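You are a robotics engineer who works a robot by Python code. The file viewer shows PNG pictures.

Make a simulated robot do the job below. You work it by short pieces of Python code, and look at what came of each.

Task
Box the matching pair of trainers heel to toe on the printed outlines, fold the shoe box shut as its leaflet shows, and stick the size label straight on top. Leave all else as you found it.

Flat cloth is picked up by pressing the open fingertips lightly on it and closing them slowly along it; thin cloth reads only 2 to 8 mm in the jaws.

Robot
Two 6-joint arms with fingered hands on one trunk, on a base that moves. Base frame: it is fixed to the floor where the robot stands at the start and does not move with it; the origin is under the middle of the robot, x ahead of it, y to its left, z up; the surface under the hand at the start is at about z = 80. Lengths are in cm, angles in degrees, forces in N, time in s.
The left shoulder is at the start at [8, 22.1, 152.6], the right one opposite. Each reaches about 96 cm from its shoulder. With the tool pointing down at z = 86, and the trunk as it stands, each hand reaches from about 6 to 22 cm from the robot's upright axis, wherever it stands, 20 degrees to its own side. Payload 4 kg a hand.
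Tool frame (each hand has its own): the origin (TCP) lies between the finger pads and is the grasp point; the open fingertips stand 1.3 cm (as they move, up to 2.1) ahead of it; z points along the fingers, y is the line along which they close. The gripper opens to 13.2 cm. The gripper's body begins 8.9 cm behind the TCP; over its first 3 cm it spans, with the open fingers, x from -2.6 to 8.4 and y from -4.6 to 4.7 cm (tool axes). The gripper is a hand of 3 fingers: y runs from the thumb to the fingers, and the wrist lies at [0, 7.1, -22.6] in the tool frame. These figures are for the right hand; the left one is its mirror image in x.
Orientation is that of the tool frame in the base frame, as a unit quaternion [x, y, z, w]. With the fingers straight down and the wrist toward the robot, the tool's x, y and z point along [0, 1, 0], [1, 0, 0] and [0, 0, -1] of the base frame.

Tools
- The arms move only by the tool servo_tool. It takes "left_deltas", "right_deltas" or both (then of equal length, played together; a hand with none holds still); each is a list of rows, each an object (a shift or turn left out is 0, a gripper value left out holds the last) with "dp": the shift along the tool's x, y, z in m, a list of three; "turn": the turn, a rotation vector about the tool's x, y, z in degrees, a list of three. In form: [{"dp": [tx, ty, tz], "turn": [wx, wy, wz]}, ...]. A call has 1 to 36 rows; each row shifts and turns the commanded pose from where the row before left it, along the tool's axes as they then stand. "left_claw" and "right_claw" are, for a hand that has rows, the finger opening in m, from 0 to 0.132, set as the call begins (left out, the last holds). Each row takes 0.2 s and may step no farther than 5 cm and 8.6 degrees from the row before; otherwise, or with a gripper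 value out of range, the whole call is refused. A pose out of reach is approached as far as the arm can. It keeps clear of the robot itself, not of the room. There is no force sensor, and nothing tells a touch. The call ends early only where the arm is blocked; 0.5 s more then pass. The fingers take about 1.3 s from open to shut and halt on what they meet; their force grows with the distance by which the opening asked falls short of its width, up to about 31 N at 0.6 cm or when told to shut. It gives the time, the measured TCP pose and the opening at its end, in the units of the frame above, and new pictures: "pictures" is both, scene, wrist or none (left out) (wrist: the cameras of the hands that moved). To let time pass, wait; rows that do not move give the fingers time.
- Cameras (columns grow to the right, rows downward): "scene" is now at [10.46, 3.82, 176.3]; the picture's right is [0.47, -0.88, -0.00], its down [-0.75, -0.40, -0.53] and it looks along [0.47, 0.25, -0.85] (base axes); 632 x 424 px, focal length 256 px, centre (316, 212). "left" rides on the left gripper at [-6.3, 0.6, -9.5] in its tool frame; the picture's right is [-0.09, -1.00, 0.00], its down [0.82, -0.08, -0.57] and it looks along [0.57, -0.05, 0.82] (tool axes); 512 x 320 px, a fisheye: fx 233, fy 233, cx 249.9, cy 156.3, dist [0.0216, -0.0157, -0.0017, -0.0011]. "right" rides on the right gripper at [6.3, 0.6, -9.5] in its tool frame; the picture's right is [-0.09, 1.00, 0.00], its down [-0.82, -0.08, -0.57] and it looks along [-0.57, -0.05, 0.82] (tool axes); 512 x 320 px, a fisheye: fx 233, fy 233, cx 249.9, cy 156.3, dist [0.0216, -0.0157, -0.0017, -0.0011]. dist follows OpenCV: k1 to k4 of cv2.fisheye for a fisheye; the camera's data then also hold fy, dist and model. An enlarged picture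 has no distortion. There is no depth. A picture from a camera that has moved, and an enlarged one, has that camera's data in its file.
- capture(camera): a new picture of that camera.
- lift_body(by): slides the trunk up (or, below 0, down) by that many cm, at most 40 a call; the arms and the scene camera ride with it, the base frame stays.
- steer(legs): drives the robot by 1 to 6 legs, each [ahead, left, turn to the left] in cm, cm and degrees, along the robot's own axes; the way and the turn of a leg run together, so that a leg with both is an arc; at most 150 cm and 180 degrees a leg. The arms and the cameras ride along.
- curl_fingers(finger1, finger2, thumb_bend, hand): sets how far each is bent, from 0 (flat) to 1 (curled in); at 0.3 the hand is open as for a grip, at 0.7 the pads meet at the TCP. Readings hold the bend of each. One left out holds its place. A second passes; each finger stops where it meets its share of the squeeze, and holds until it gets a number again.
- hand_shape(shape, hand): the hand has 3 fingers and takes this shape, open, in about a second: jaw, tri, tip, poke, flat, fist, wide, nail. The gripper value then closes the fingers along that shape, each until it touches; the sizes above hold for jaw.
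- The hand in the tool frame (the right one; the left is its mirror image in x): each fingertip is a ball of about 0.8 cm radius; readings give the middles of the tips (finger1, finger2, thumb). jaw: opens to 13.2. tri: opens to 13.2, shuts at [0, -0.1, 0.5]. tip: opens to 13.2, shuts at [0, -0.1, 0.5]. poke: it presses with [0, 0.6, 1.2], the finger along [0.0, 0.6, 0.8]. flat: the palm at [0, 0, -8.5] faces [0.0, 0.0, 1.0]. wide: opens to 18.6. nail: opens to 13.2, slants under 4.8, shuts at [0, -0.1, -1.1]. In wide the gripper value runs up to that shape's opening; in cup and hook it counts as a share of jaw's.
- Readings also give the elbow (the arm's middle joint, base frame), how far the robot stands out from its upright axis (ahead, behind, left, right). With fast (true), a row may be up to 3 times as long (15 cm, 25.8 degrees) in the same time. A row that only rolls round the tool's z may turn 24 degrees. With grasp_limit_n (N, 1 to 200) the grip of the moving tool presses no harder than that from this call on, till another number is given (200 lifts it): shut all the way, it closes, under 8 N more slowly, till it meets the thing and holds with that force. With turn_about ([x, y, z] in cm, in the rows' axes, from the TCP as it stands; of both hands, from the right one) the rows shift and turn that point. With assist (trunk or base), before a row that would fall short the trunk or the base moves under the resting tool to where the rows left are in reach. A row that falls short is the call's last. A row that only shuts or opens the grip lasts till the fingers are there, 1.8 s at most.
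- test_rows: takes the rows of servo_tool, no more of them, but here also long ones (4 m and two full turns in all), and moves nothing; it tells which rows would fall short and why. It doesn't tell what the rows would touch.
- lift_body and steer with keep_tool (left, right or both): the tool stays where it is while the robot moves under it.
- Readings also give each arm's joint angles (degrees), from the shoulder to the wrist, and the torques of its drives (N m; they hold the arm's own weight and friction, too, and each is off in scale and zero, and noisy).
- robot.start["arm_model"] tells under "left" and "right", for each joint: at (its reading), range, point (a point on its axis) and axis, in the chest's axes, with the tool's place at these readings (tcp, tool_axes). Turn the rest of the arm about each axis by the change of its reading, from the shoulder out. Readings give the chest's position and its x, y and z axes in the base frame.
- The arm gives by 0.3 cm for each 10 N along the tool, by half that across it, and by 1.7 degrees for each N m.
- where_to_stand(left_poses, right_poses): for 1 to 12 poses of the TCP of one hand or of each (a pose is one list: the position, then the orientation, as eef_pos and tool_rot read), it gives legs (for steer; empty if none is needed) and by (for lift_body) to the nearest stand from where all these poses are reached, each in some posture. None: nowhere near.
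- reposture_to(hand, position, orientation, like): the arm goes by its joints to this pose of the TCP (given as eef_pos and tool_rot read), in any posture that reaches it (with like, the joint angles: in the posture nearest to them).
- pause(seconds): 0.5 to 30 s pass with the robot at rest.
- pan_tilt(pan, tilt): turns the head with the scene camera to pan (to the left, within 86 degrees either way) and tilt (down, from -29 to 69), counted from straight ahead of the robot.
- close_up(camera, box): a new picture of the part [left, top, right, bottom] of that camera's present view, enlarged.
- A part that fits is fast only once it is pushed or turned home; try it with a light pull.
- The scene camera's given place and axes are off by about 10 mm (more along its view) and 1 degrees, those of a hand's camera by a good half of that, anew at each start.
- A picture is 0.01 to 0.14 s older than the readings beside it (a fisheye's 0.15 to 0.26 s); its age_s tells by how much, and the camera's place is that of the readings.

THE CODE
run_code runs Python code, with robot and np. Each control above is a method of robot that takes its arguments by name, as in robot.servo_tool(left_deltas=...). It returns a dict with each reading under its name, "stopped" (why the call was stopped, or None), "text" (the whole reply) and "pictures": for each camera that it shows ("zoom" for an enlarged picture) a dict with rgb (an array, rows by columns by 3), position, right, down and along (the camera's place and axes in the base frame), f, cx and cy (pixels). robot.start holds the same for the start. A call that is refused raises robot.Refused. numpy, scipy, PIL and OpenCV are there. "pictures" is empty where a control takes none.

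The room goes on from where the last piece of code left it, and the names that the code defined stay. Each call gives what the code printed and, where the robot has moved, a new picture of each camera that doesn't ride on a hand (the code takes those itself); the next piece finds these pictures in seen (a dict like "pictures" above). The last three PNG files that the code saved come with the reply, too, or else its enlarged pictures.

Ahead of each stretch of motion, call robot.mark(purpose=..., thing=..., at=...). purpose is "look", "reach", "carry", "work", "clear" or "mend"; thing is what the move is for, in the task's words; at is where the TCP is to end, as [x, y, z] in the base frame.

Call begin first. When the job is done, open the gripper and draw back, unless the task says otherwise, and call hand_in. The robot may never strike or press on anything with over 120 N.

Request:
begin()

```text
The code runs in /workdir/runs/start0.
clock: 0.0
left_eef_pos: [72.75, 22.12, 99.56]
left_tool_rot: [0.685, 0.685, 0.175, 0.175]
left_gripper_width: 13.18
left_shape: jaw
left_bend: [0.3, 0.3, 0.3]
left_fingertips: [[-1.22, 7.46, 0.47], [1.22, 7.33, 0.57], [-0.03, -7.49, 0.37]]
left_joint angles: [0.0, 36.7, 0.0, 56.6, 0.0, -104.5, -0.1]
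left_joint torques: [-0.91, 20.34, 0.28, 5.14, -0.06, 0.01, -0.11]
left_elbow: [33.44, 22.28, 125.05]
right_eef_pos: [56.15, 8.01, 97.14]
right_tool_rot: [0.708, 0.706, -0.001, 0.0]
right_gripper_width: 13.18
right_shape: jaw
right_bend: [0.3, 0.3, 0.3]
right_fingertips: [[1.18, 7.4, 0.53], [-1.22, 7.44, 0.46], [0.02, -7.5, 0.44]]
right_joint angles: [-28.7, 45.4, 0.0, 35.6, 20.0, -115.8, 31.8]
right_joint torques: [-1.19, 30.39, -0.3, 9.42, 0.54, -0.27, -0.14]
right_elbow: [33.92, -8.06, 128.99]
trunk travel left (down, up): [-77.9, 6.1]
robot x, y, heading: [-0.25, -0.12, -0.0]
stands out: [80.7, 29.0, 29.4, 31.7]
chest position: [0.51, 0.08, 152.66]
chest axes: [[1.0, 0.0, -0.0035], [0.0, 1.0, -0.0009], [0.0035, 0.0009, 1.0]]
head pan, tilt: [28.2, 57.5]
at 0 s; pictures: scene
```

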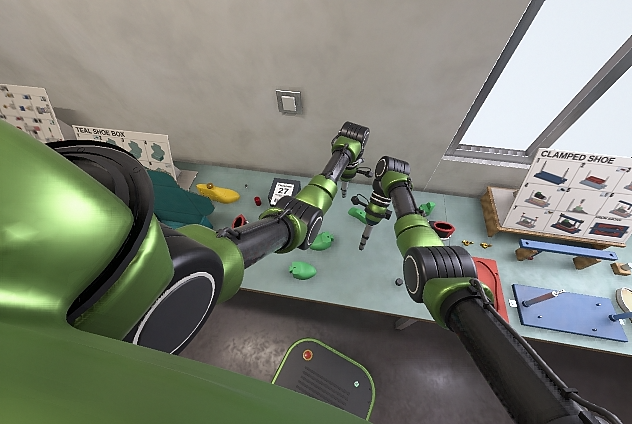

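```python
import numpy as np, json
from PIL import Image
print(robot.start.keys())
for k,v in robot.start.items():
    if k not in('pictures',): print(k, v)
print({k:(v if k!='rgb' else v.shape) for k,v in robot.start['pictures']['scene'].items()})
r=robot.close_up(camera='scene',box=[0,70,250,260])
Image.fromarray(r['pictures']['zoom']['rgb']).save('a.png')
print({k:(v if k!='rgb' else v.shape) for k,v in r['pictures']['zoom'].items()})
r=robot.close_up(camera='scene',box=[220,150,470,320])
Image.fromarray(r['pictures']['zoom']['rgb']).save('b.png')
```

```text
dict_keys(['stopped', 'text', 'clock', 'left_eef_pos', 'left_tool_rot', 'left_gripper_width', 'left_shape', 'left_bend', 'left_fingertips', 'left_joint angles', 'left_joint torques', 'left_elbow', 'right_eef_pos', 'right_tool_rot', 'right_gripper_width', 'right_shape', 'right_bend', 'right_fingertips', 'right_joint angles', 'right_joint torques', 'right_elbow', 'trunk travel left (down, up)', 'robot x, y, heading', 'stands out', 'chest position', 'chest axes', 'head pan, tilt', 'pictures', 'arm_model'])
stopped None
text clock: 0.0
left_eef_pos: [72.75, 22.12, 99.56]
left_tool_rot: [0.685, 0.685, 0.175, 0.175]
left_gripper_width: 13.18
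left_shape: jaw
left_bend: [0.3, 0.3, 0.3]
left_fingertips: [[-1.22, 7.46, 0.47], [1.22, 7.33, 0.57], [-0.03, -7.49, 0.37]]
left_joint angles: [0.0, 36.7, 0.0, 56.6, 0.0, -104.5, -0.1]
left_joint torques: [-0.91, 20.34, 0.28, 5.14, -0.06, 0.01, -0.11]
left_elbow: [33.44, 22.28, 125.05]
right_eef_pos: [56.15, 8.01, 97.14]
right_tool_rot: [0.708, 0.706, -0.001, 0.0]
right_gripper_width: 13.18
right_shape: jaw
right_bend: [0.3, 0.3, 0.3]
right_fingertips: [[1.18, 7.4, 0.53], [-1.22, 7.44, 0.46], [0.02, -7.5, 0.44]]
right_joint angles: [-28.7, 45.4, 0.0, 35.6, 20.0, -115.8, 31.8]
right_joint torques: [-1.19, 30.39, -0.3, 9.42, 0.54, -0.27, -0.14]
right_elbow: [33.92, -8.06, 128.99]
trunk travel left (down, up): [-77.9, 6.1]
robot x, y, heading: [-0.25, -0.12, -0.0]
stands out: [80.7, 29.0, 29.4, 31.7]
chest position: [0.51, 0.08, 152.66]
chest axes: [[1.0, 0.0, -0.0035], [0.0, 1.0, -0.0009], [0.0035, 0.0009, 1.0]]
head pan, tilt: [28.2, 57.5]
clock 0.0
left_eef_pos [72.75, 22.12, 99.56]
left_tool_rot [0.685, 0.685, 0.175, 0.175]
left_gripper_width 13.18
left_shape jaw
left_bend [0.3, 0.3, 0.3]
left_fingertips [[-1.22, 7.46, 0.47], [1.22, 7.33, 0.57], [-0.03, -7.49, 0.37]]
left_joint angles [0.0, 36.7, 0.0, 56.6, 0.0, -104.5, -0.1]
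left_joint torques [-0.91, 20.34, 0.28, 5.14, -0.06, 0.01, -0.11]
left_elbow [33.44, 22.28, 125.05]
right_eef_pos [56.15, 8.01, 97.14]
right_tool_rot [0.708, 0.706, -0.001, 0.0]
right_gripper_width 13.18
right_shape jaw
right_bend [0.3, 0.3, 0.3]
right_fingertips [[1.18, 7.4, 0.53], [-1.22, 7.44, 0.46], [0.02, -7.5, 0.44]]
right_joint angles [-28.7, 45.4, 0.0, 35.6, 20.0, -115.8, 31.8]
right_joint torques [-1.19, 30.39, -0.3, 9.42, 0.54, -0.27, -0.14]
right_elbow [33.92, -8.06, 128.99]
trunk travel left (down, up) [-77.9, 6.1]
robot x, y, heading [-0.25, -0.12, -0.0]
stands out [80.7, 29.0, 29.4, 31.7]
chest position [0.51, 0.08, 152.66]
chest axes [[1.0, 0.0, -0.0035], [0.0, 1.0, -0.0009], [0.0035, 0.0009, 1.0]]
head pan, tilt [28.2, 57.5]
arm_model {'left': {'at': [-0.01, 36.72, 0.0, 56.56, -0.02, -104.5, -0.06], 'range': [[-107.0, 107.0], [-66.0, 124.0], [0.0, 0.0], [2.0, 147.0], [-164.0, 164.0], [-115.0, 115.0], [-172.0, 172.0]], 'point': [[7.42, 21.94, 10.42], [7.46, 21.95, 0.06], [14.22, 21.96, -8.93], [33.02, 21.97, -27.64], [44.17, 21.97, -30.76], [67.39, 21.97, -29.35], [66.05, 21.98, -36.22]], 'axis': [[-0.0035, -0.0009, 1.0], [-0.0001, -1.0, -0.0009], [0.0, 0.0, 0.0], [-0.0001, -1.0, -0.0009], [-0.9982, 0.0001, -0.0608], [-0.0001, -1.0, -0.0012], [0.191, -0.0012, 0.9816]], 'slides': [False, False, False, False, False, False, False], 'tcp': [72.14, 21.99, -52.51], 'tool_axes': [[0.0012, 1.0, 0.001], [0.8747, -0.0015, 0.4846], [0.4846, 0.0003, -0.8747]]}, 'right': {'at': [-28.69, 45.42, 0.0, 35.59, 19.97, -115.81, 31.77], 'range': [[-107.0, 107.0], [-66.0, 124.0], [0.0, 0.0], [2.0, 147.0], [-164.0, 164.0], [-115.0, 115.0], [-172.0, 172.0]], 'point': [[7.42, -22.23, 10.38], [7.46, -22.22, 0.02], [14.52, -18.36, -7.85], [33.31, -8.1, -23.49], [42.29, -3.19, -28.92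], [62.46, 7.84, -32.47], [57.99, 7.84, -37.86]], 'axis': [[0.0035, 0.0009, -1.0], [0.48, -0.8773, 0.0009], [0.0, 0.0, 0.0], [0.48, -0.8773, 0.0009], [0.867, 0.4742, -0.1528], [0.4055, -0.8498, -0.3367], [-0.6382, 0.0005, -0.7699]], 'slides': [False, False, False, False, False, False, False], 'tcp': [55.52, 7.86, -55.07], 'tool_axes': [[-0.0001, 1.0, 0.0007], [1.0, 0.0001, 0.0059], [0.0059, 0.0007, -1.0]]}}
{'position': array([ 10.46,   3.82, 176.3 ]), 'right': array([ 0.4727, -0.8812, -0.0009]), 'down': array([-0.7451, -0.3991, -0.5344]), 'along': array([ 0.4706,  0.2533, -0.8452]), 'f': 255.9, 'cx': 316.0, 'cy': 212.0, 'age_s': 0.031, 'rgb': (424, 632, 3)}
{'position': array([ 10.46,   3.82, 176.3 ]), 'right': array([ 0.4727, -0.8812, -0.0009]), 'down': array([-0.7451, -0.3991, -0.5344]), 'along': array([ 0.4706,  0.2533, -0.8452]), 'f': 571.1, 'cx': 705.2, 'cy': 316.9, 'age_s': 0.031, 'rgb': (424, 632, 3)}
at 0 s; pictures: a.png, b.png
```

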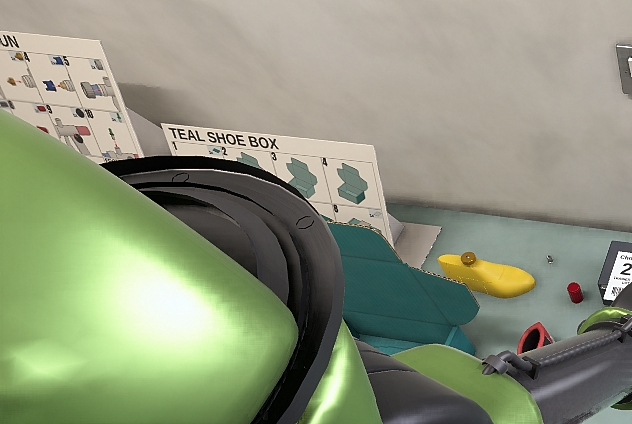

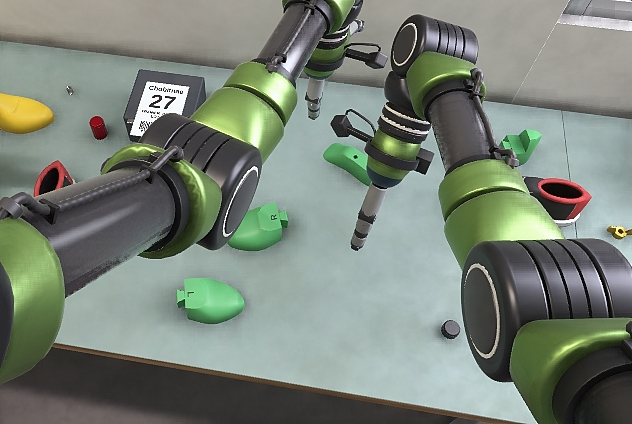

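```python
def save(p,n,scale=1):
    im=Image.fromarray(p['rgb'])
    if scale!=1: im=im.resize((int(im.width*scale),int(im.height*scale)),Image.LANCZOS)
    im.save(n)
L=robot.capture(camera='left')['pictures']['left']; save(L,'a.png',2)
R=robot.capture(camera='right')['pictures']['right']; save(R,'b.png',2)
S=robot.capture(camera='scene')['pictures']['scene']; save(S,'c.png',2)
print({k:(v if k!='rgb' else v.shape) for k,v in L.items()})
```

```text
{'position': array([ 68.83,  15.69, 108.28]), 'right': array([-0.8747, -0.0933, -0.4755]), 'down': array([-0.3414,  0.815 ,  0.4682]), 'along': array([ 0.3438,  0.572 , -0.7447]), 'f': 233.0, 'cx': 249.9, 'cy': 156.3, 'fy': 233.0, 'dist': array([ 0.0216, -0.0157, -0.0017, -0.0011]), 'model': 'fisheye', 'age_s': 0.191, 'rgb': (320, 512, 3)}
at 0 s; pictures: a.png, b.png, c.png
```

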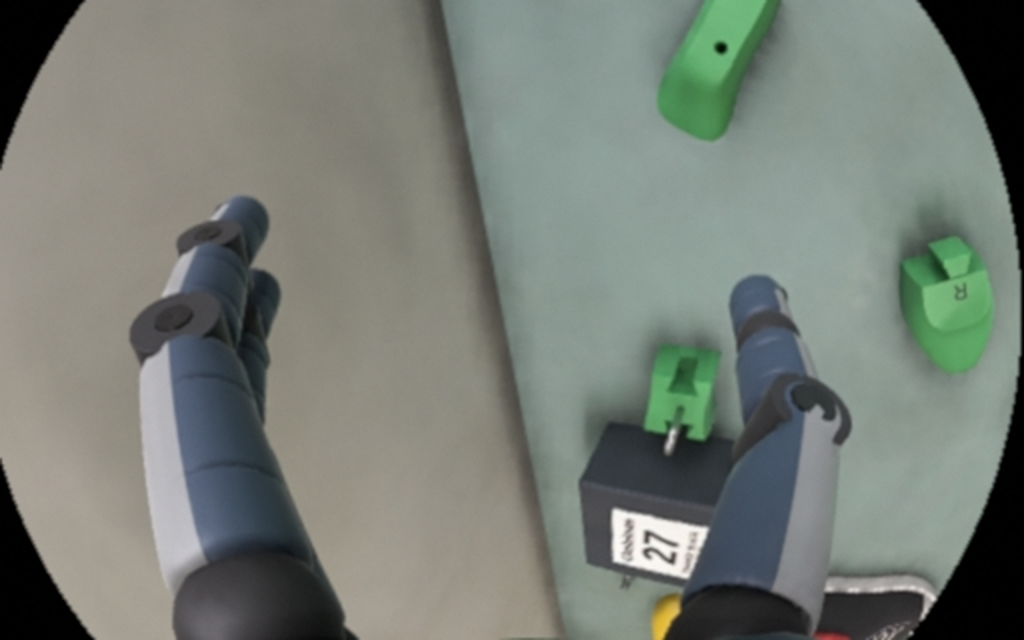

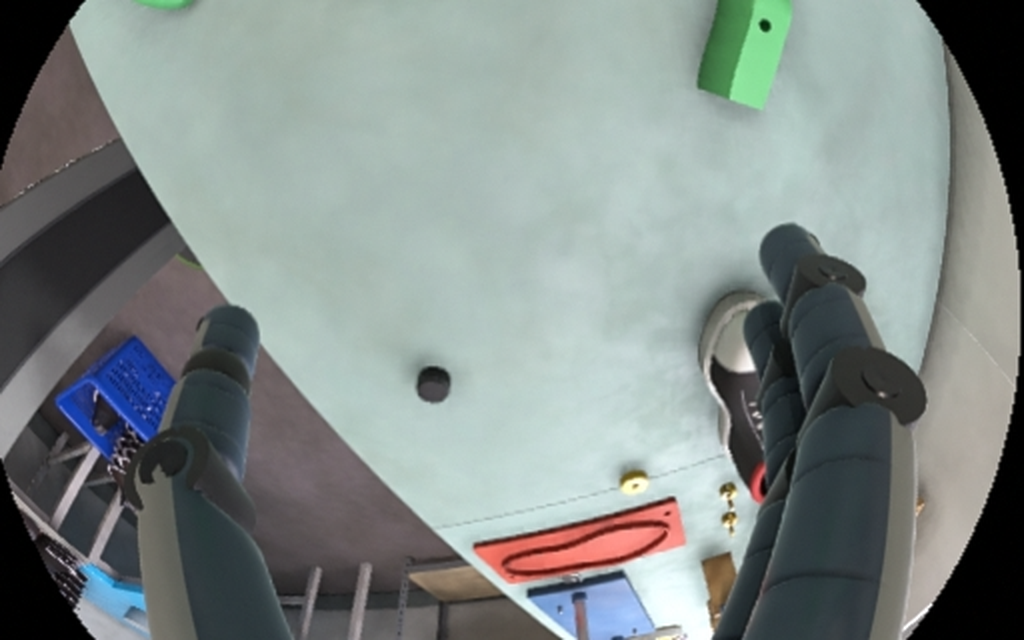

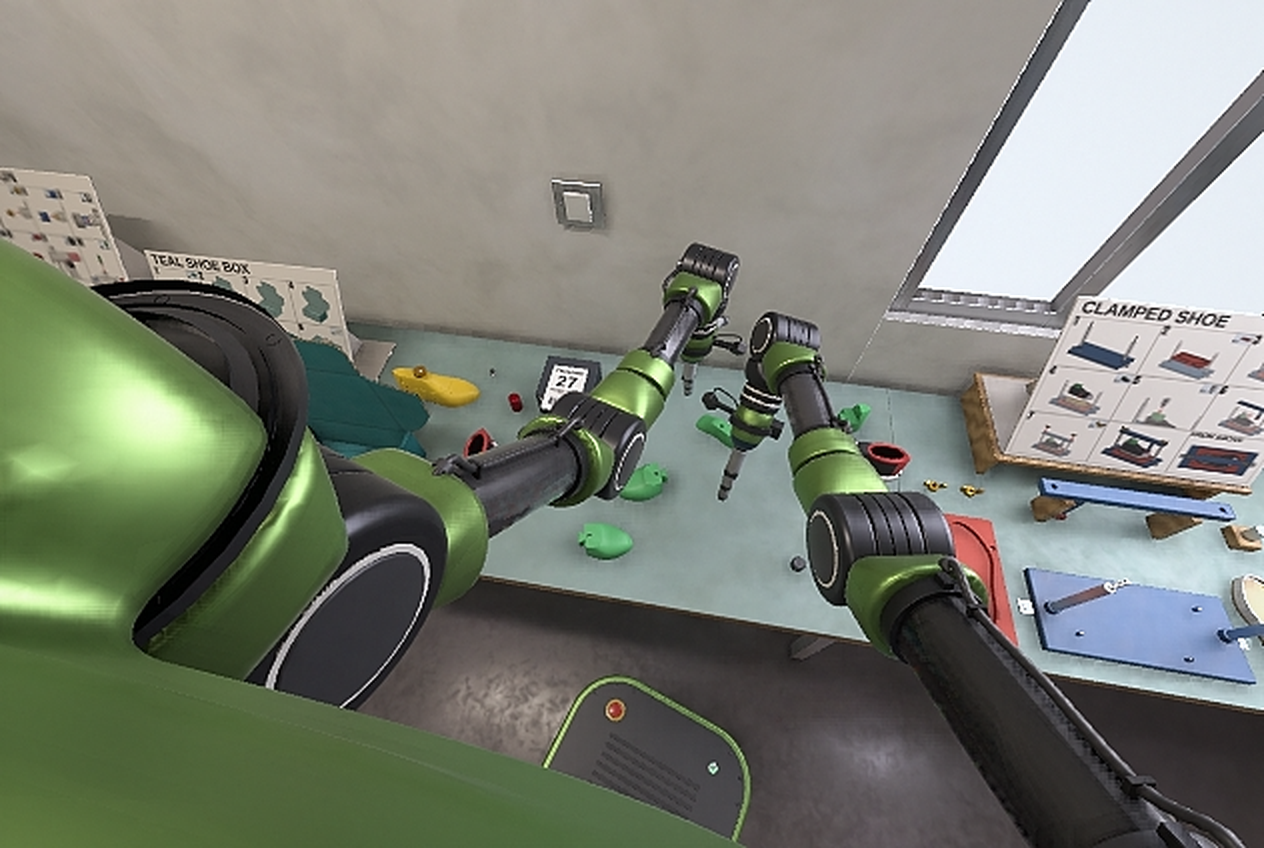

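```python
import cv2
from scipy.spatial.transform import Rotation as Rot
np.set_printoptions(precision=2,suppress=True,linewidth=160)
def ray(p,u,v):
    if p.get('model')=='fisheye':
        K=np.array([[p['f'],0,p['cx']],[0,p['fy'],p['cy']],[0,0,1.]])
        xd=(u-p['cx'])/p['f']; yd=(v-p['cy'])/p['fy']; td=np.hypot(xd,yd)
        k=p['dist']; th=td
        for i in range(20):
            th=td/(1+k[0]*th**2+k[1]*th**4+k[2]*th**6+k[3]*th**8)
        s=np.sin(th)/td if td>1e-9 else 1
        d=xd*s*p['right']+yd*s*p['down']+np.cos(th)*p['along']
    else:
        d=(u-p['cx'])/p['f']*p['right']+(v-p['cy'])/p['f']*p['down']+p['along']
    return np.array(p['position'],float), d/np.linalg.norm(d)
def onz(p,u,v,z=80):
    o,d=ray(p,u,v); return o+d*(z-o[2])/d[2]
def proj(p,X):
    X=np.array(X,float)-p['position']; x,y,z=X@p['right'],X@p['down'],X@p['along']
    if p.get('model')=='fisheye':
        r=np.hypot(x,y); th=np.arctan2(r,z); k=p['dist']
        td=th*(1+k[0]*th**2+k[1]*th**4+k[2]*th**6+k[3]*th**8)
        return np.array([p['cx']+p['f']*td*x/r,p['cy']+p['fy']*td*y/r])
    return np.array([p['cx']+p['f']*x/z,p['cy']+p['f']*y/z])
def tri(*obs):
    A=np.zeros((3,3));b=np.zeros(3);rs=[]
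    for p,u,v in obs:
        o,d=ray(p,u,v);M=np.eye(3)-np.outer(d,d);A+=M;b+=M@o;rs.append((o,M))
    X=np.linalg.solve(A,b)
    return X,[round(float(np.linalg.norm(M@(X-o))),2) for o,M in rs]
S0=S
for n,(u,v) in dict(edge1=(241,290),edge2=(430,322),edge3=(630,356),wall1=(180,162),wall2=(420,191),wall3=(480,197),shoeA=(240,225),shoeB=(442,235),label=(284,195),box=(200,220),boxlid=(165,175),yel=(218,195),leafl=(175,180),L=(303,272),R=(322,243),base=(310,340)).items():
    print(n,onz(S,u,v))
```

```text
edge1 [20.49 41.08 80.  ]
edge2 [ 42.78 -24.02  80.  ]
edge3 [ 63.47 -84.55  80.  ]
wall1 [ 57.94 107.83  80.  ]
wall2 [97.41 -4.84 80.  ]
wall3 [107.09 -30.24  80.  ]
shoeA [42.74 58.45 80.  ]
shoeB [ 79.03 -19.5   80.  ]
label [65.29 50.21 80.  ]
box [36.51 75.39 80.  ]
boxlid [ 48.03 108.1   80.  ]
yel [50.8  77.27 80.  ]
leafl [ 48.01 101.47  80.  ]
L [37.44 24.11 80.  ]
R [51.88 23.32 80.  ]
base [17.98 10.25 80.  ]
at 0 s; pictures: none, as the robot has not moved
```

```python
def zoom(cam,box,n):
    p=robot.close_up(camera=cam,box=box)['pictures']['zoom']; save(p,n); return p
z1=zoom('scene',[230,165,335,235],'a.png')
z2=zoom('scene',[400,185,505,255],'b.png')
z3=zoom('scene',[480,130,632,360],'c.png')
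```

```text
at 0 s; pictures: a.png, b.png, c.png
```

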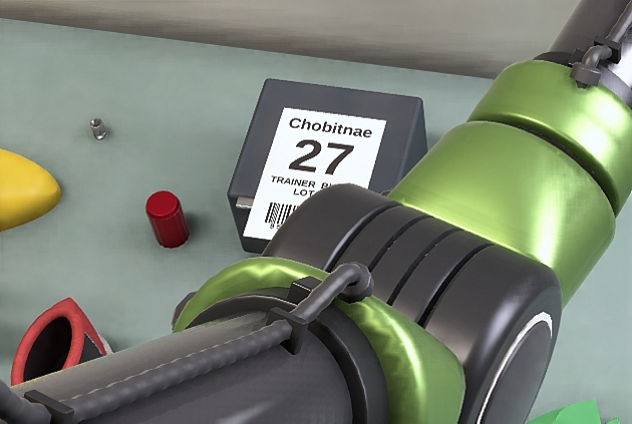

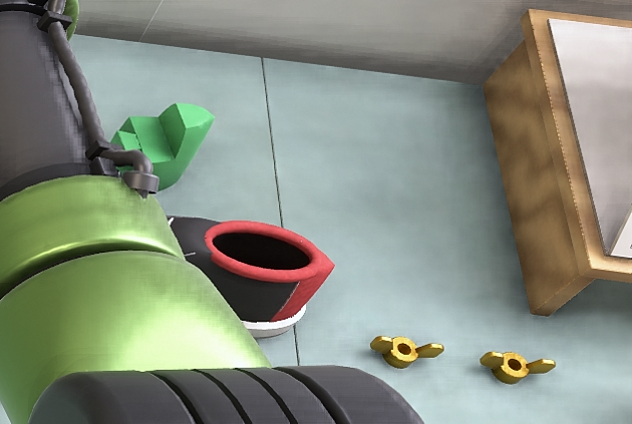

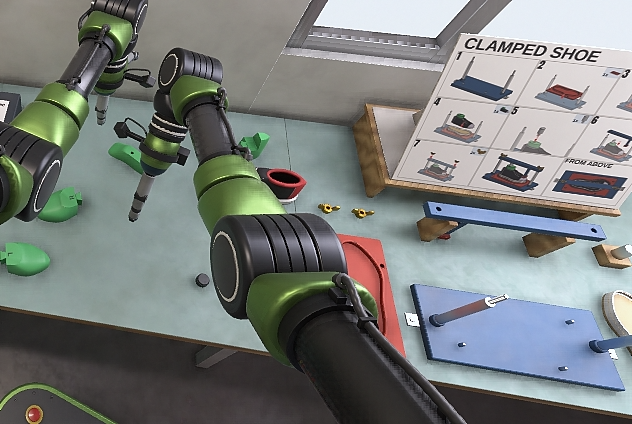

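```python
robot.mark(purpose='look',thing='trainers on the bench',at=[56.15,8.01,97.14])
r=robot.pan_tilt(pan=-35,tilt=45); S1=r['pictures']['scene']; save(S1,'a.png',2)
r=robot.pan_tilt(pan=62,tilt=40); S2=r['pictures']['scene']; save(S2,'b.png',2)
```

```text
at 4 s; pictures: scene, a.png, b.png
```

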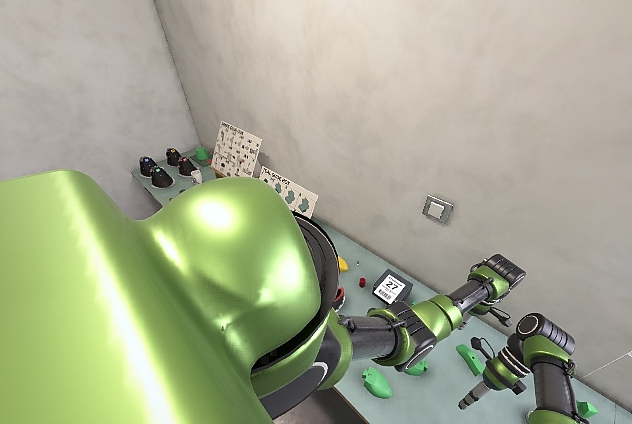

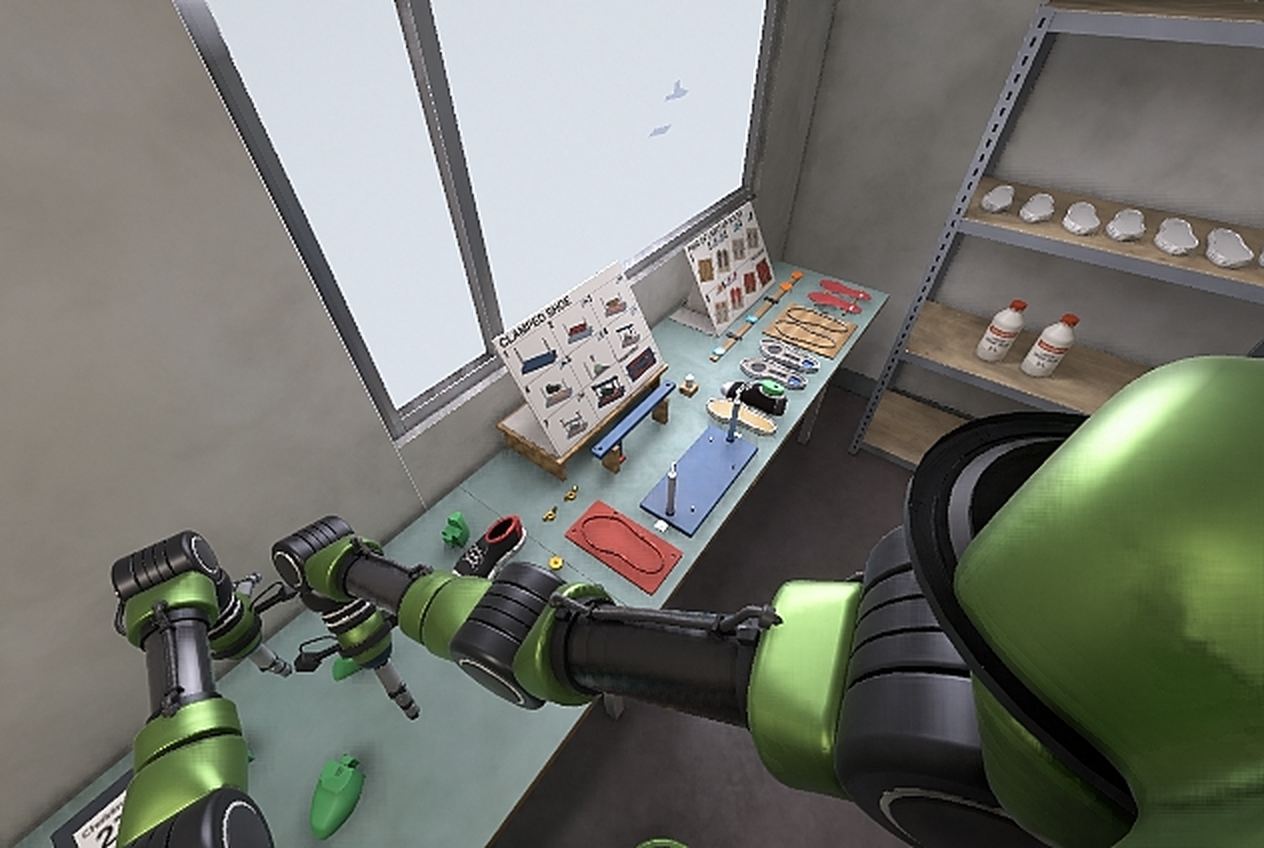

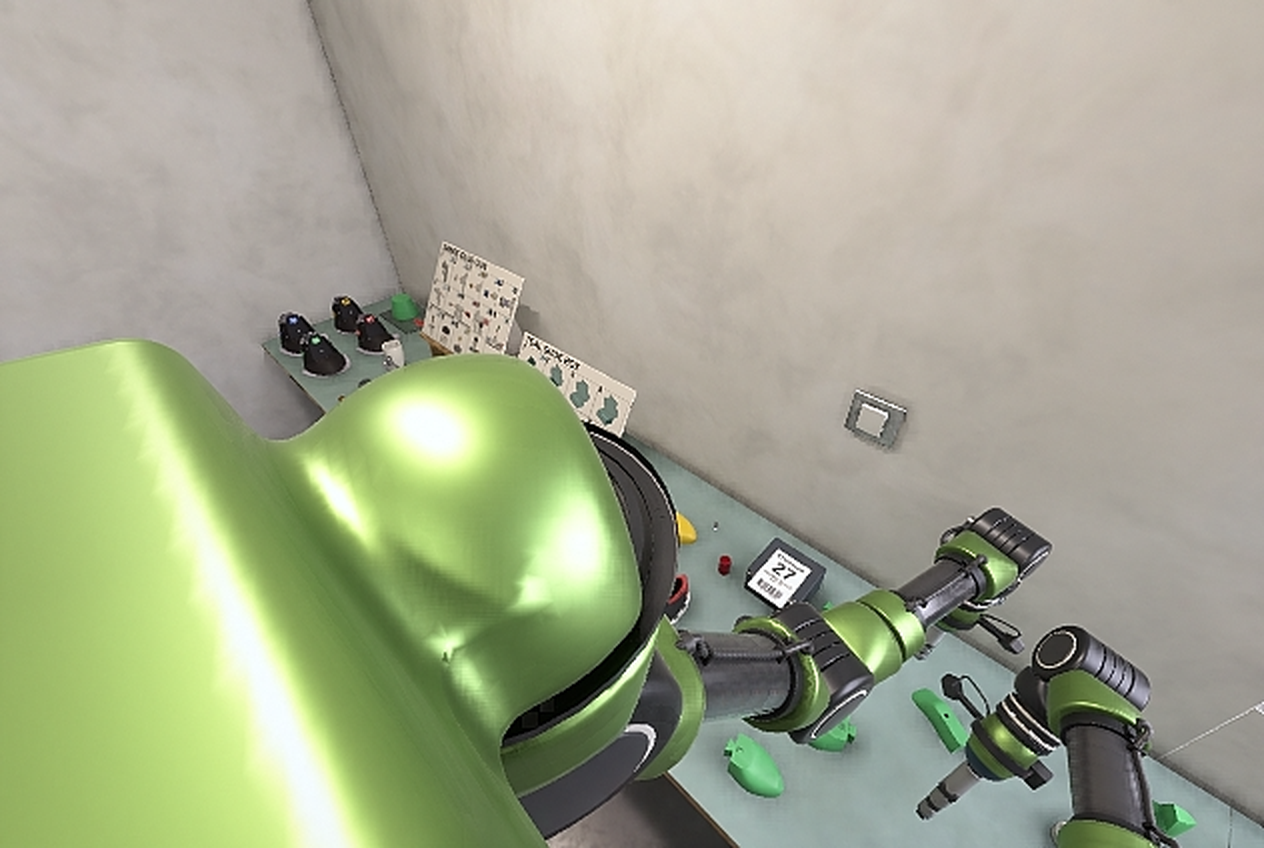

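```python
AM=robot.start['arm_model']
JI=[0,1,3,4,5,6]
def rodr(ax,ang):
    return Rot.from_rotvec(np.array(ax)/np.linalg.norm(ax)*np.radians(ang)).as_matrix()
def fk_chest(h,q,full=False):
    m=AM[h]; R=np.eye(3); t=np.zeros(3); pts=[]; axs=[]
    for j in range(7):
        p=np.array(m['point'][j]); 
        pts.append(R@p+t)
        if j==2: axs.append(np.zeros(3)); continue
        a=np.array(m['axis'][j]); a=a/np.linalg.norm(a)
        axs.append(R@a)
        th=np.radians(q[j]-m['at'][j]); K=np.array([[0,-a[2],a[1]],[a[2],0,-a[0]],[-a[1],a[0],0]])
        Rj=np.eye(3)+np.sin(th)*K+(1-np.cos(th))*K@K
        t=R@(p-Rj@p)+t; R=R@Rj
    P=R@np.array(m['tcp'])+t; O=R@np.array(m['tool_axes']).T
    return (P,O,np.array(pts),np.array(axs)) if full else (P,O)
st=dict(robot.start)
def upd(r):
    for k,v in r.items():
        if k not in('pictures',): st[k]=v
    return r
def chest(s=None):
    s=s or st
    return np.array(s['chest position'],float),np.array(s['chest axes'],float).T
def ik(h,P,O,q0,ch=None,it=60):
    c,C=ch or chest()
    Pc=C.T@(np.array(P)-c); Oc=C.T@O; q=np.array(q0,float); rg=np.array(AM[h]['range'])
    for i in range(it):
        p,o,pts,axs=fk_chest(h,q,True)
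        e=np.r_[Pc-p,25*Rot.from_matrix(Oc@o.T).as_rotvec()]
        if np.linalg.norm(e)<0.02: break
        J=np.array([np.r_[np.cross(axs[j],p-pts[j]),25*axs[j]] for j in JI]).T
        dq=np.degrees(np.linalg.solve(J.T@J+1.0*np.eye(6),J.T@e))
        dq*=min(1,25/np.abs(dq).max())
        q[JI]+=dq; q=np.clip(q,rg[:,0],rg[:,1])
    return q,np.linalg.norm(e)
def pose(h):
    return np.array(st[h+'_eef_pos'],float),Rot.from_quat(st[h+'_tool_rot']).as_matrix()
upd(r)
for h in('left','right'):
    c,C=chest(); p,o=fk_chest(h,st[h+'_joint angles']); print(C@p+c,pose(h)[0]); print(C@o-pose(h)[1])
    p,o,pts,axs=fk_chest(h,st[h+'_joint angles'],True); print('roll axis in tool',o.T@axs[6],'wrist',o.T@(pts[5]-p),o.T@(pts[6]-p))
def Odown(yaw):
    # tool z down, tool y at heading yaw (deg)
    y=np.array([np.cos(np.radians(yaw)),np.sin(np.radians(yaw)),0]); z=np.array([0,0,-1.]); return np.array([np.cross(y,z),y,z]).T
for h,sg in(('left',1),('right',-1)):
  print(h)
  for P in([45,10*sg,88],[60,10*sg,88],[60,25*sg,88],[60,-10*sg,88],[45,30*sg,115]):
    out=[]
    for yaw in range(-180,180,30):
        best=None
        for q0 in([0,30,0,50,0,-80,0],[0,30,0,50,40,-80,100],[0,30,0,50,-40,-80,-100],[0,30,0,50,0,-40,165],[0,30,0,50,0,-40,-165]):
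            q,e=ik(h,P,Odown(yaw),q0)
            if e<0.3: best=q;break
        out.append(f'{yaw}:'+('-' if best is None else str(best[4:].round().astype(int).tolist())))
    print(P,' '.join(out))
```

```text
[72.42 22.03 99.81] [72.71 22.11 99.53]
[[ 0. -0.  0.]
 [ 0. -0.  0.]
 [ 0.  0.  0.]]
roll axis in tool [ 0.    0.64 -0.77] wrist [ -0.     7.07 -22.56] [ -0.     2.57 -17.2 ]
[55.86  7.91 97.35] [56.16  8.04 97.11]
[[-0.  0.  0.]
 [ 0.  0. -0.]
 [-0.  0. -0.]]
roll axis in tool [ 0.   -0.64  0.77] wrist [ -0.     7.07 -22.56] [ -0.01   2.57 -17.2 ]
left
[45, 10, 88] -180:[-18, -52, -152] -150:[-35, -69, -116] -120:[-40, -88, -90] -90:[-36, -105, -67] -60:- -30:- 0:- 30:- 60:[38, -102, 72] 90:[40, -84, 95] 120:[33, -65, 122] 150:[12, -50, 161]
[60, 10, 88] -180:[-13, -47, -159] -150:[-34, -60, -120] -120:[-41, -77, -91] -90:[-37, -91, -65] -60:[-26, -95, -37] -30:- 0:- 30:[24, -93, 33] 60:[36, -92, 62] 90:[41, -79, 88] 120:[36, -62, 116] 150:[17, -48, 153]
[60, 25, 88] -180:- -150:[-24, -52, -140] -120:[-38, -68, -107] -90:[-40, -85, -80] -60:[-33, -98, -54] -30:[-19, -102, -27] 0:- 30:[15, -100, 21] 60:[30, -99, 49] 90:[39, -88, 75] 120:[40, -72, 101] 150:[29, -55, 132]
[60, -10, 88] -180:[-31, -46, -128] -150:[-45, -58, -91] -120:- -90:- -60:- -30:- 0:- 30:- 60:- 90:[44, -57, 95] 120:[29, -44, 133] 150:-
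[45, 30, 115] -180:[10, -98, 170] -150:[-14, -98, -165] -120:[-34, -108, -142] -90:- -60:- -30:- 0:- 30:- 60:- 90:- 120:- 150:[31, -106, 146]
right
[45, -10, 88] -180:[-18, -52, -152] -150:[12, -50, 161] -120:[33, -65, 122] -90:[40, -84, 95] -60:[38, -102, 72] -30:- 0:- 30:- 60:- 90:[-36, -105, -67] 120:[-40, -88, -90] 150:[-35, -69, -116]
[60, -10, 88] -180:[-13, -47, -159] -150:[17, -48, 154] -120:[36, -62, 116] -90:[41, -79, 88] -60:[36, -92, 62] -30:[24, -93, 33] 0:- 30:- 60:[-25, -94, -36] 90:[-37, -91, -65] 120:[-41, -77, -91] 150:[-34, -60, -120]
[60, -25, 88] -180:- -150:[29, -55, 132] -120:[40, -72, 101] -90:[39, -88, 75] -60:[30, -99, 49] -30:[15, -100, 21] 0:- 30:[-19, -101, -27] 60:[-33, -98, -54] 90:[-40, -85, -80] 120:[-38, -69, -107] 150:[-25, -52, -140]
[60, 10, 88] -180:[-32, -46, -128] -150:- -120:[29, -44, 133] -90:[44, -57, 95] -60:- -30:- 0:- 30:- 60:- 90:- 120:- 150:[-45, -58, -90]
[45, -30, 115] -180:[9, -98, 170] -150:[31, -105, 146] -120:- -90:- -60:- -30:- 0:- 30:- 60:- 90:- 120:[-35, -108, -142] 150:[-14, -98, -165]
at 4 s; pictures: none, as the robot has not moved
```

```python
from scipy.spatial.transform import Slerp
from scipy.interpolate import CubicSpline, PchipInterpolator
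cmd={h:pose(h) for h in('left','right')}
def sync(*hs):
    for h in hs or('left','right'): cmd[h]=pose(h)
def ang(A,B): return np.degrees(Rot.from_matrix(A.T@B).magnitude())
def to_rows(start,ps):
    rows=[];P,O=start
    for P2,O2 in ps:
        rows.append({'dp':[float(x) for x in O.T@(P2-P)/100],'turn':[float(x) for x in np.degrees(Rot.from_matrix(O.T@O2).as_rotvec())]})
        P,O=P2,O2
    return rows
def dense(start,wps,smooth=True,n=40):
    W=[start]+[(np.array(p,float),o) for p,o in wps]
    seg=[max(np.linalg.norm(W[i+1][0]-W[i][0])/4.5,ang(W[i][1],W[i+1][1])/8,1e-3) for i in range(len(W)-1)]
    s=np.r_[0,np.cumsum(seg)]; t=np.linspace(0,s[-1],n*len(seg)+1)
    Ps=np.array([w[0] for w in W])
    P=PchipInterpolator(s,Ps)(t) if smooth and len(W)>2 else np.array([np.interp(t,s,Ps[:,k]) for k in range(3)]).T
    O=Slerp(s,Rot.from_matrix([w[1] for w in W]))(np.clip(t,0,s[-1])).as_matrix()
    return list(zip(P,O))
def cost(D,v,w):
    return np.r_[0,np.cumsum([max(np.linalg.norm(D[i+1][0]-D[i][0])/v,ang(D[i][1],D[i+1][1])/w,1e-6) for i in range(len(D)-1)])]
def resample(D,n,v,w,ease=True):
    c=cost(D,v,w)
    wt=np.ones(n)
    if ease and n>=4: wt[0]=0.6; wt[-1]=0.5
    t=np.cumsum(wt)/wt.sum()*c[-1]; t=np.clip(t,0,c[-1])
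    Ps=np.array([d[0] for d in D]); P=np.array([np.interp(t,c,Ps[:,k]) for k in range(3)]).T
    O=Slerp(c,Rot.from_matrix([d[1] for d in D]))(t).as_matrix()
    return list(zip(P,O))
def jpath(h,q1,n=60,q0=None):
    q0=np.array(st[h+'_joint angles'] if q0 is None else q0,float); c,C=chest(); D=[]
    for t in np.linspace(0,1,n):
        p,o=fk_chest(h,q0+(q1-q0)*t); D.append((C@p+c,C@o))
    return D
def fixends(D,start,end=None):
    n=len(D); dp0=start[0]-D[0][0]; r0=Rot.from_matrix(start[1]@D[0][1].T).as_rotvec()
    dp1=dp0*0 if end is None else np.array(end[0])-D[-1][0]; r1=r0*0 if end is None else Rot.from_matrix(end[1]@D[-1][1].T).as_rotvec()
    return [(p+dp0*(1-t)+dp1*t,Rot.from_rotvec(r0*(1-t)+r1*t).as_matrix()@o) for (p,o),t in zip(D,np.linspace(0,1,n))]
def plan(paths,v=4.5,w=8.0,ease=True):
    n=int(np.ceil(max(cost(D,v,w)[-1] for D in paths.values())))
    n=max(n,1)
    if ease and n>=3: n+=1
    return {h:resample(D,n,v,w,ease) for h,D in paths.items()}
def check(pl,verbose=True):
    res={}
    for h,ps in pl.items():
        q=np.array(st[h+'_joint angles'],float); worst=0; mm=999; rg=np.array(AM[h]['range'])[JI]; big=0
        for i,(P,O) in enumerate(ps):
            q2,e=ik(h,P,O,q); big=max(big,np.abs(q2-q).max()); q=q2; worst=max(worst,e); mm=min(mm,np.min(np.minimum(q[JI]-rg[:,0],rg[:,1]-q[JI])))
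        if verbose: print(h,'rows',len(ps),'ik err',round(worst,2),'margin',round(mm,1),'max dq',round(big,1),'q end',q.round())
        res[h]=(worst,mm,q)
    return res
def test(pl):
    r=robot.test_rows(**{h+'_deltas':to_rows(cmd[h],ps) for h,ps in pl.items()}); print(r['text'][:600]); return r
def brief(r):
    print('t',r.get('clock'),'stopped',r['stopped'],'|',*[f"{h[0]}: {np.array(st[h+'_eef_pos'])} err {np.array(st[h+'_eef_pos'])-cmd[h][0]} {ang(cmd[h][1],pose(h)[1]):.1f}deg w {st[h+'_gripper_width']} |" for h in('left','right')],'chest z',st['chest position'][2])
def run(pl,**kw):
    n=len(next(iter(pl.values())))
    for i in range(0,n,36):
        a={h+'_deltas':to_rows(cmd[h],ps[i:i+36]) for h,ps in pl.items()}
        r=upd(robot.servo_tool(**a,**kw))
        for h,ps in pl.items(): cmd[h]=ps[i:i+36][-1]
        brief(r)
        if r['stopped']:
            print(r['text']); sync(*pl.keys()); break
    return r
def tiltO(O,axis,deg): return rodr(axis,deg)@O
qv={}
paths={}
for h,sg in(('left',1),('right',-1)):
    P=np.array([50,36*sg,110.]); O=tiltO(Odown(125*sg),[0,1,0],-15)
    q,e=ik(h,P,O,[10,30,0,60,30,-90,120]); print(h,q,e)
    paths[h]=fixends(jpath(h,q),cmd[h],(P,O))
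pl=plan(paths); check(pl); test(pl)
for h in pl: print(np.array([p for p,o in pl[h]])[::2])
```

```text
left [  31.46    4.82    0.    117.58   48.63 -100.27  107.94] 3.808998185814936e-05
right [  31.33    4.72    0.    117.69   48.58 -100.18  108.  ] 3.8401824214628155e-05
left rows 18 ik err 0.0 margin 11.5 max dq 7.1 q end [  31.    5.    0.  118.   49. -100.  108.]
right rows 18 ik err 0.01 margin 1.5 max dq 5.3 q end [  31.    5.    0.  118.   49. -100.  108.]
every row is in reach
left fingertips at the last pose, as now bent (base frame): [[46.9, 42.7, 108.8], [45.0, 41.3, 108.3], [54.2, 29.8, 110.9]]
right fingertips at the last pose, as now bent (base frame): [[47.0, -42.9, 108.8], [45.1, -41.6, 108.3], [54.2, -30.0, 110.8]]
[[ 72.64  23.15  99.74]
 [ 71.91  26.57 100.5 ]
 [ 70.45  29.8  101.34]
 [ 68.31  32.66 102.23]
 [ 65.59  34.98 103.21]
 [ 62.38  36.62 104.31]
 [ 58.8   37.45 105.63]
 [ 54.98  37.39 107.27]
 [ 51.01  36.4  109.38]]
[[ 57.33   6.48  97.09]
 [ 60.52   0.89  97.29]
 [ 62.55  -5.11  97.86]
 [ 63.36 -11.26  98.81]
 [ 62.96 -17.29 100.1 ]
 [ 61.42 -22.96 101.76]
 [ 58.83 -28.02 103.8 ]
 [ 55.34 -32.23 106.26]
 [ 51.14 -35.4  109.19]]
at 4 s; pictures: scene
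```

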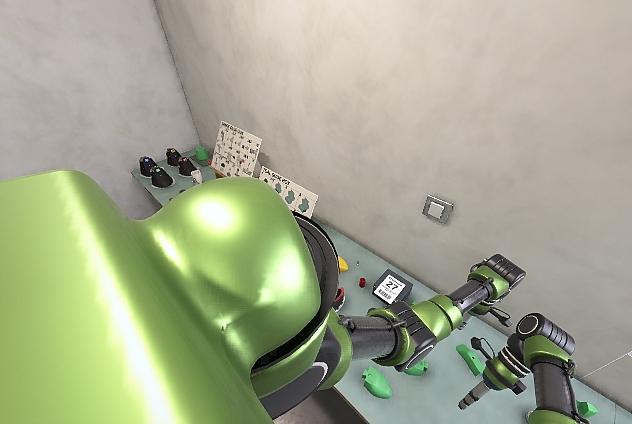

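```python
robot.mark(purpose='clear',thing='hands raised clear for the drive to the shoe box',at=[50,36,110])
r=run(pl)
robot.mark(purpose='look',thing='trainers and shoe box',at=[50,36,110])
r=upd(robot.pan_tilt(pan=0,tilt=56)); S3=r['pictures']['scene']; save(S3,'a.png',2)
L3=robot.capture(camera='left')['pictures']['left']; save(L3,'b.png',2)
R3=robot.capture(camera='right')['pictures']['right']; save(R3,'c.png',2)
print(r['text'])
```

```text
t 8.7 stopped None | l: [ 49.92  35.79 110.29] err [-0.08 -0.21  0.29] 0.3deg w 13.18 | r: [ 50.03 -36.19 110.07] err [ 0.03 -0.19  0.07] 0.2deg w 13.18 | chest z 152.57
clock: 10.4
left_eef_pos: [49.91, 35.79, 110.3]
left_tool_rot: [-0.298, 0.946, -0.04, 0.123]
left_gripper_width: 13.18
left_shape: jaw
left_bend: [0.3, 0.3, 0.3]
left_fingertips: [[-1.22, 7.46, 0.47], [1.22, 7.33, 0.57], [-0.03, -7.49, 0.37]]
left_joint angles: [31.6, 4.5, 0.0, 118.7, 48.9, -100.7, 108.5]
left_joint torques: [-0.5, 10.24, 0.51, 4.68, 0.5, 0.45, -0.26]
left_elbow: [13.69, 25.48, 115.58]
right_eef_pos: [50.01, -36.19, 110.07]
right_tool_rot: [0.946, -0.298, 0.125, -0.039]
right_gripper_width: 13.18
right_shape: jaw
right_bend: [0.3, 0.3, 0.3]
right_fingertips: [[1.18, 7.4, 0.53], [-1.22, 7.44, 0.46], [0.02, -7.5, 0.44]]
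right_joint angles: [31.8, 4.6, 0.0, 118.0, 49.0, -100.4, 107.7]
right_joint torques: [-0.38, 13.82, -0.01, 9.61, 0.71, 0.48, -0.04]
right_elbow: [13.71, -25.66, 115.48]
trunk travel left (down, up): [-77.9, 6.1]
robot x, y, heading: [-0.25, -0.12, -0.0]
stands out: [55.8, 29.0, 48.1, 48.4]
chest position: [0.38, 0.0, 152.57]
chest axes: [[1.0, 0.0, -0.0019], [0.0, 1.0, 0.0], [0.0019, 0.0, 1.0]]
head pan, tilt: [0.1, 55.9]
at 10 s; pictures: scene, a.png, b.png, c.png
```

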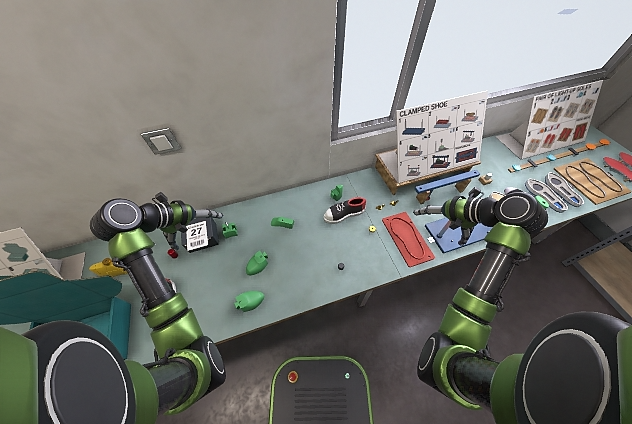

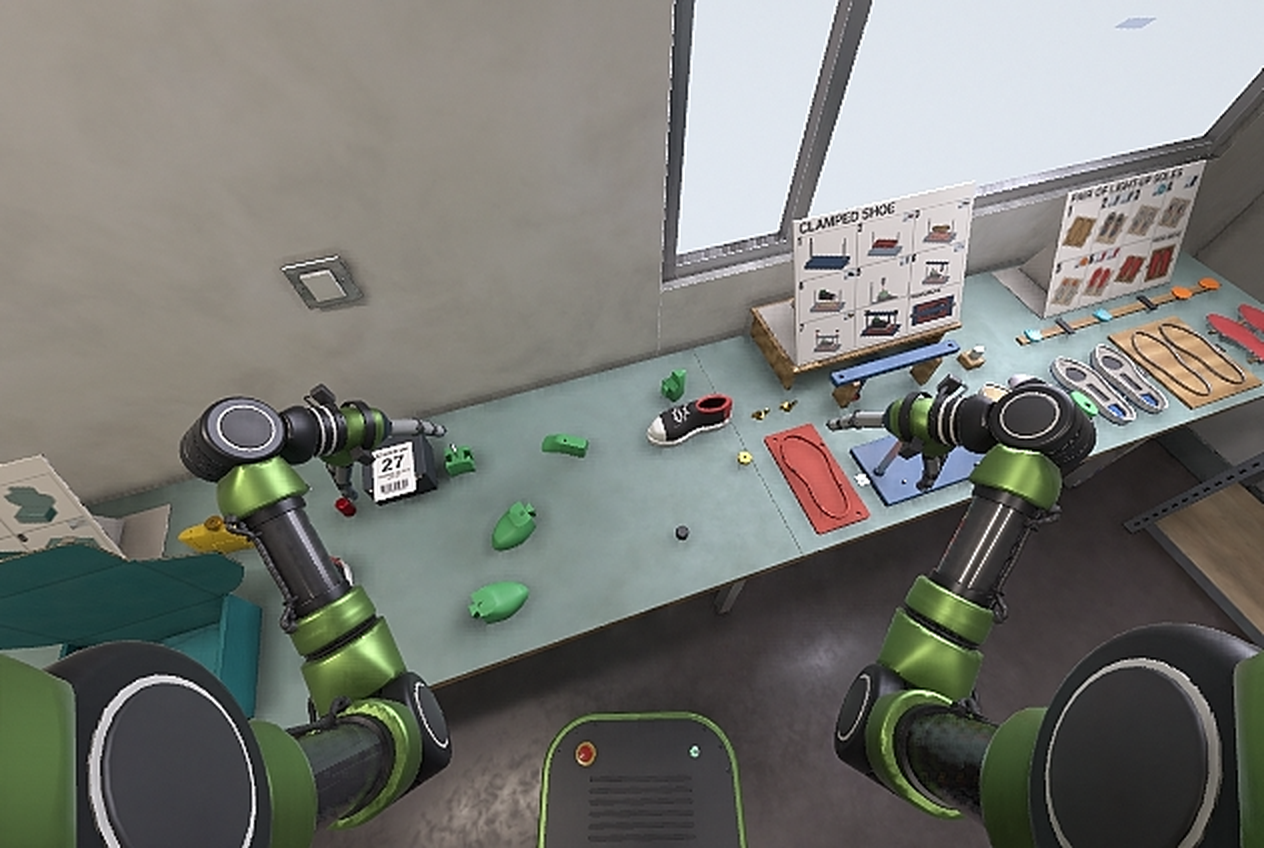

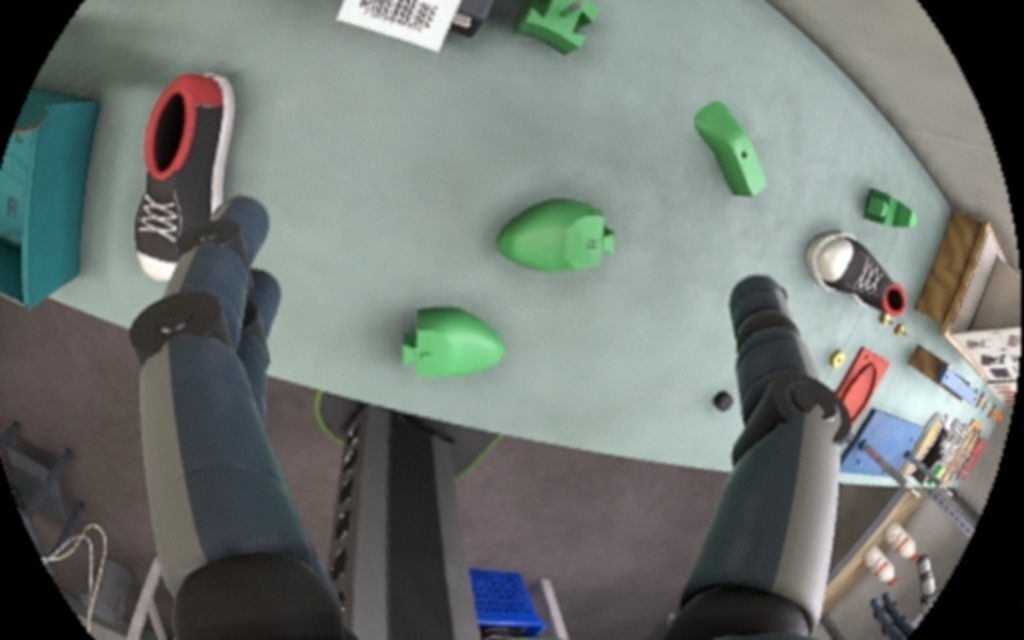

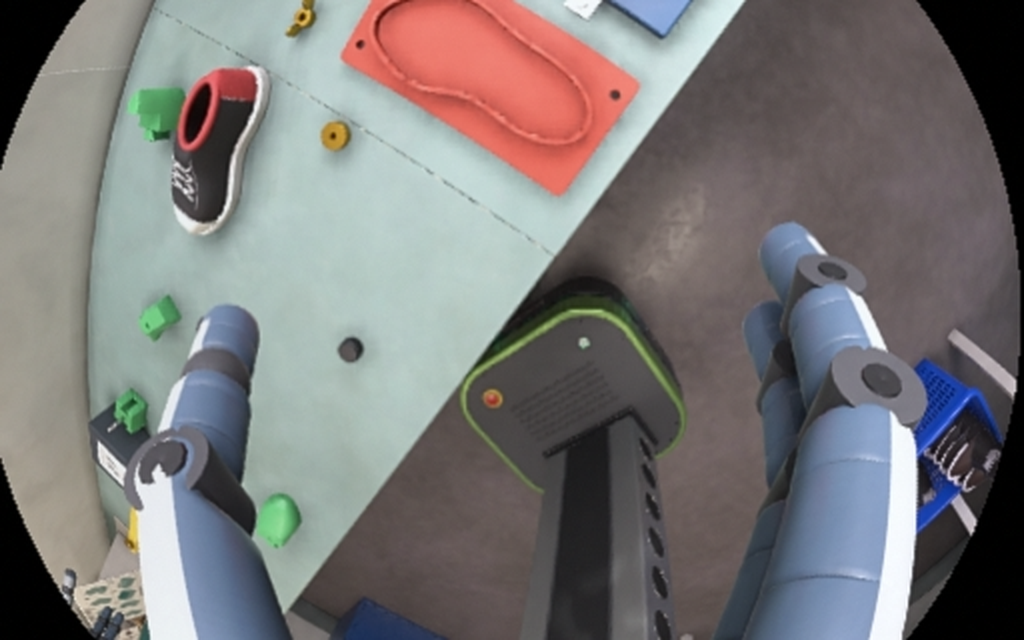

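```python
zb=zoom('scene',[0,215,190,385],'a.png')
zB=zoom('scene',[300,175,405,245],'b.png')
zA=zoom('left',[0,10,170,170],'c.png')
```

```text
at 10 s; pictures: a.png, b.png, c.png
```

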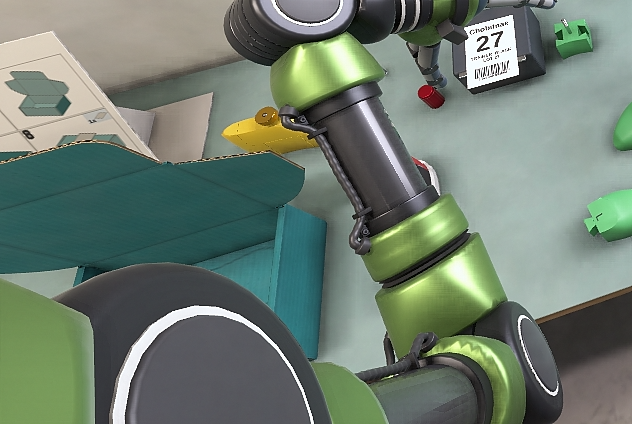

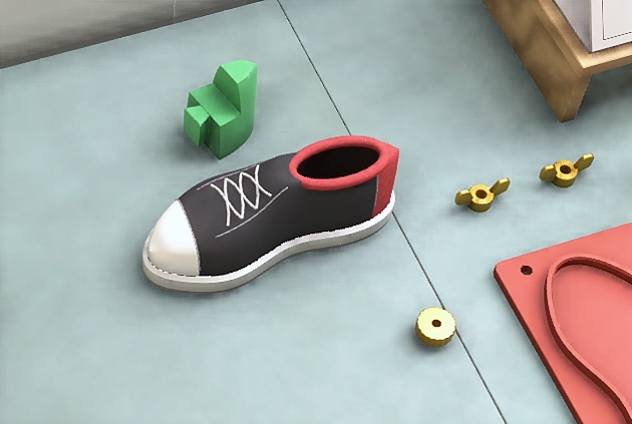

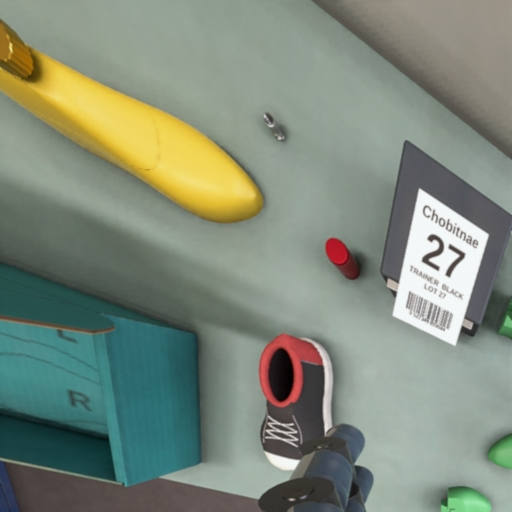

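```python
zf=zoom('right',[20,230,260,320],'a.png')
zB2=zoom('right',[50,15,180,135],'b.png')
zf2=zoom('left',[0,140,260,320],'c.png')
print(onz(R3,185,301,0),onz(R3,185,301,20),onz(R3,170,310,20),onz(R3,220,318,20))
```

```text
[-67.05 175.83   0.  ] [-47.26 139.94  20.  ] [-55.86 176.9   20.  ] [-82.01 127.95  20.  ]
at 10 s; pictures: a.png, b.png, c.png
```

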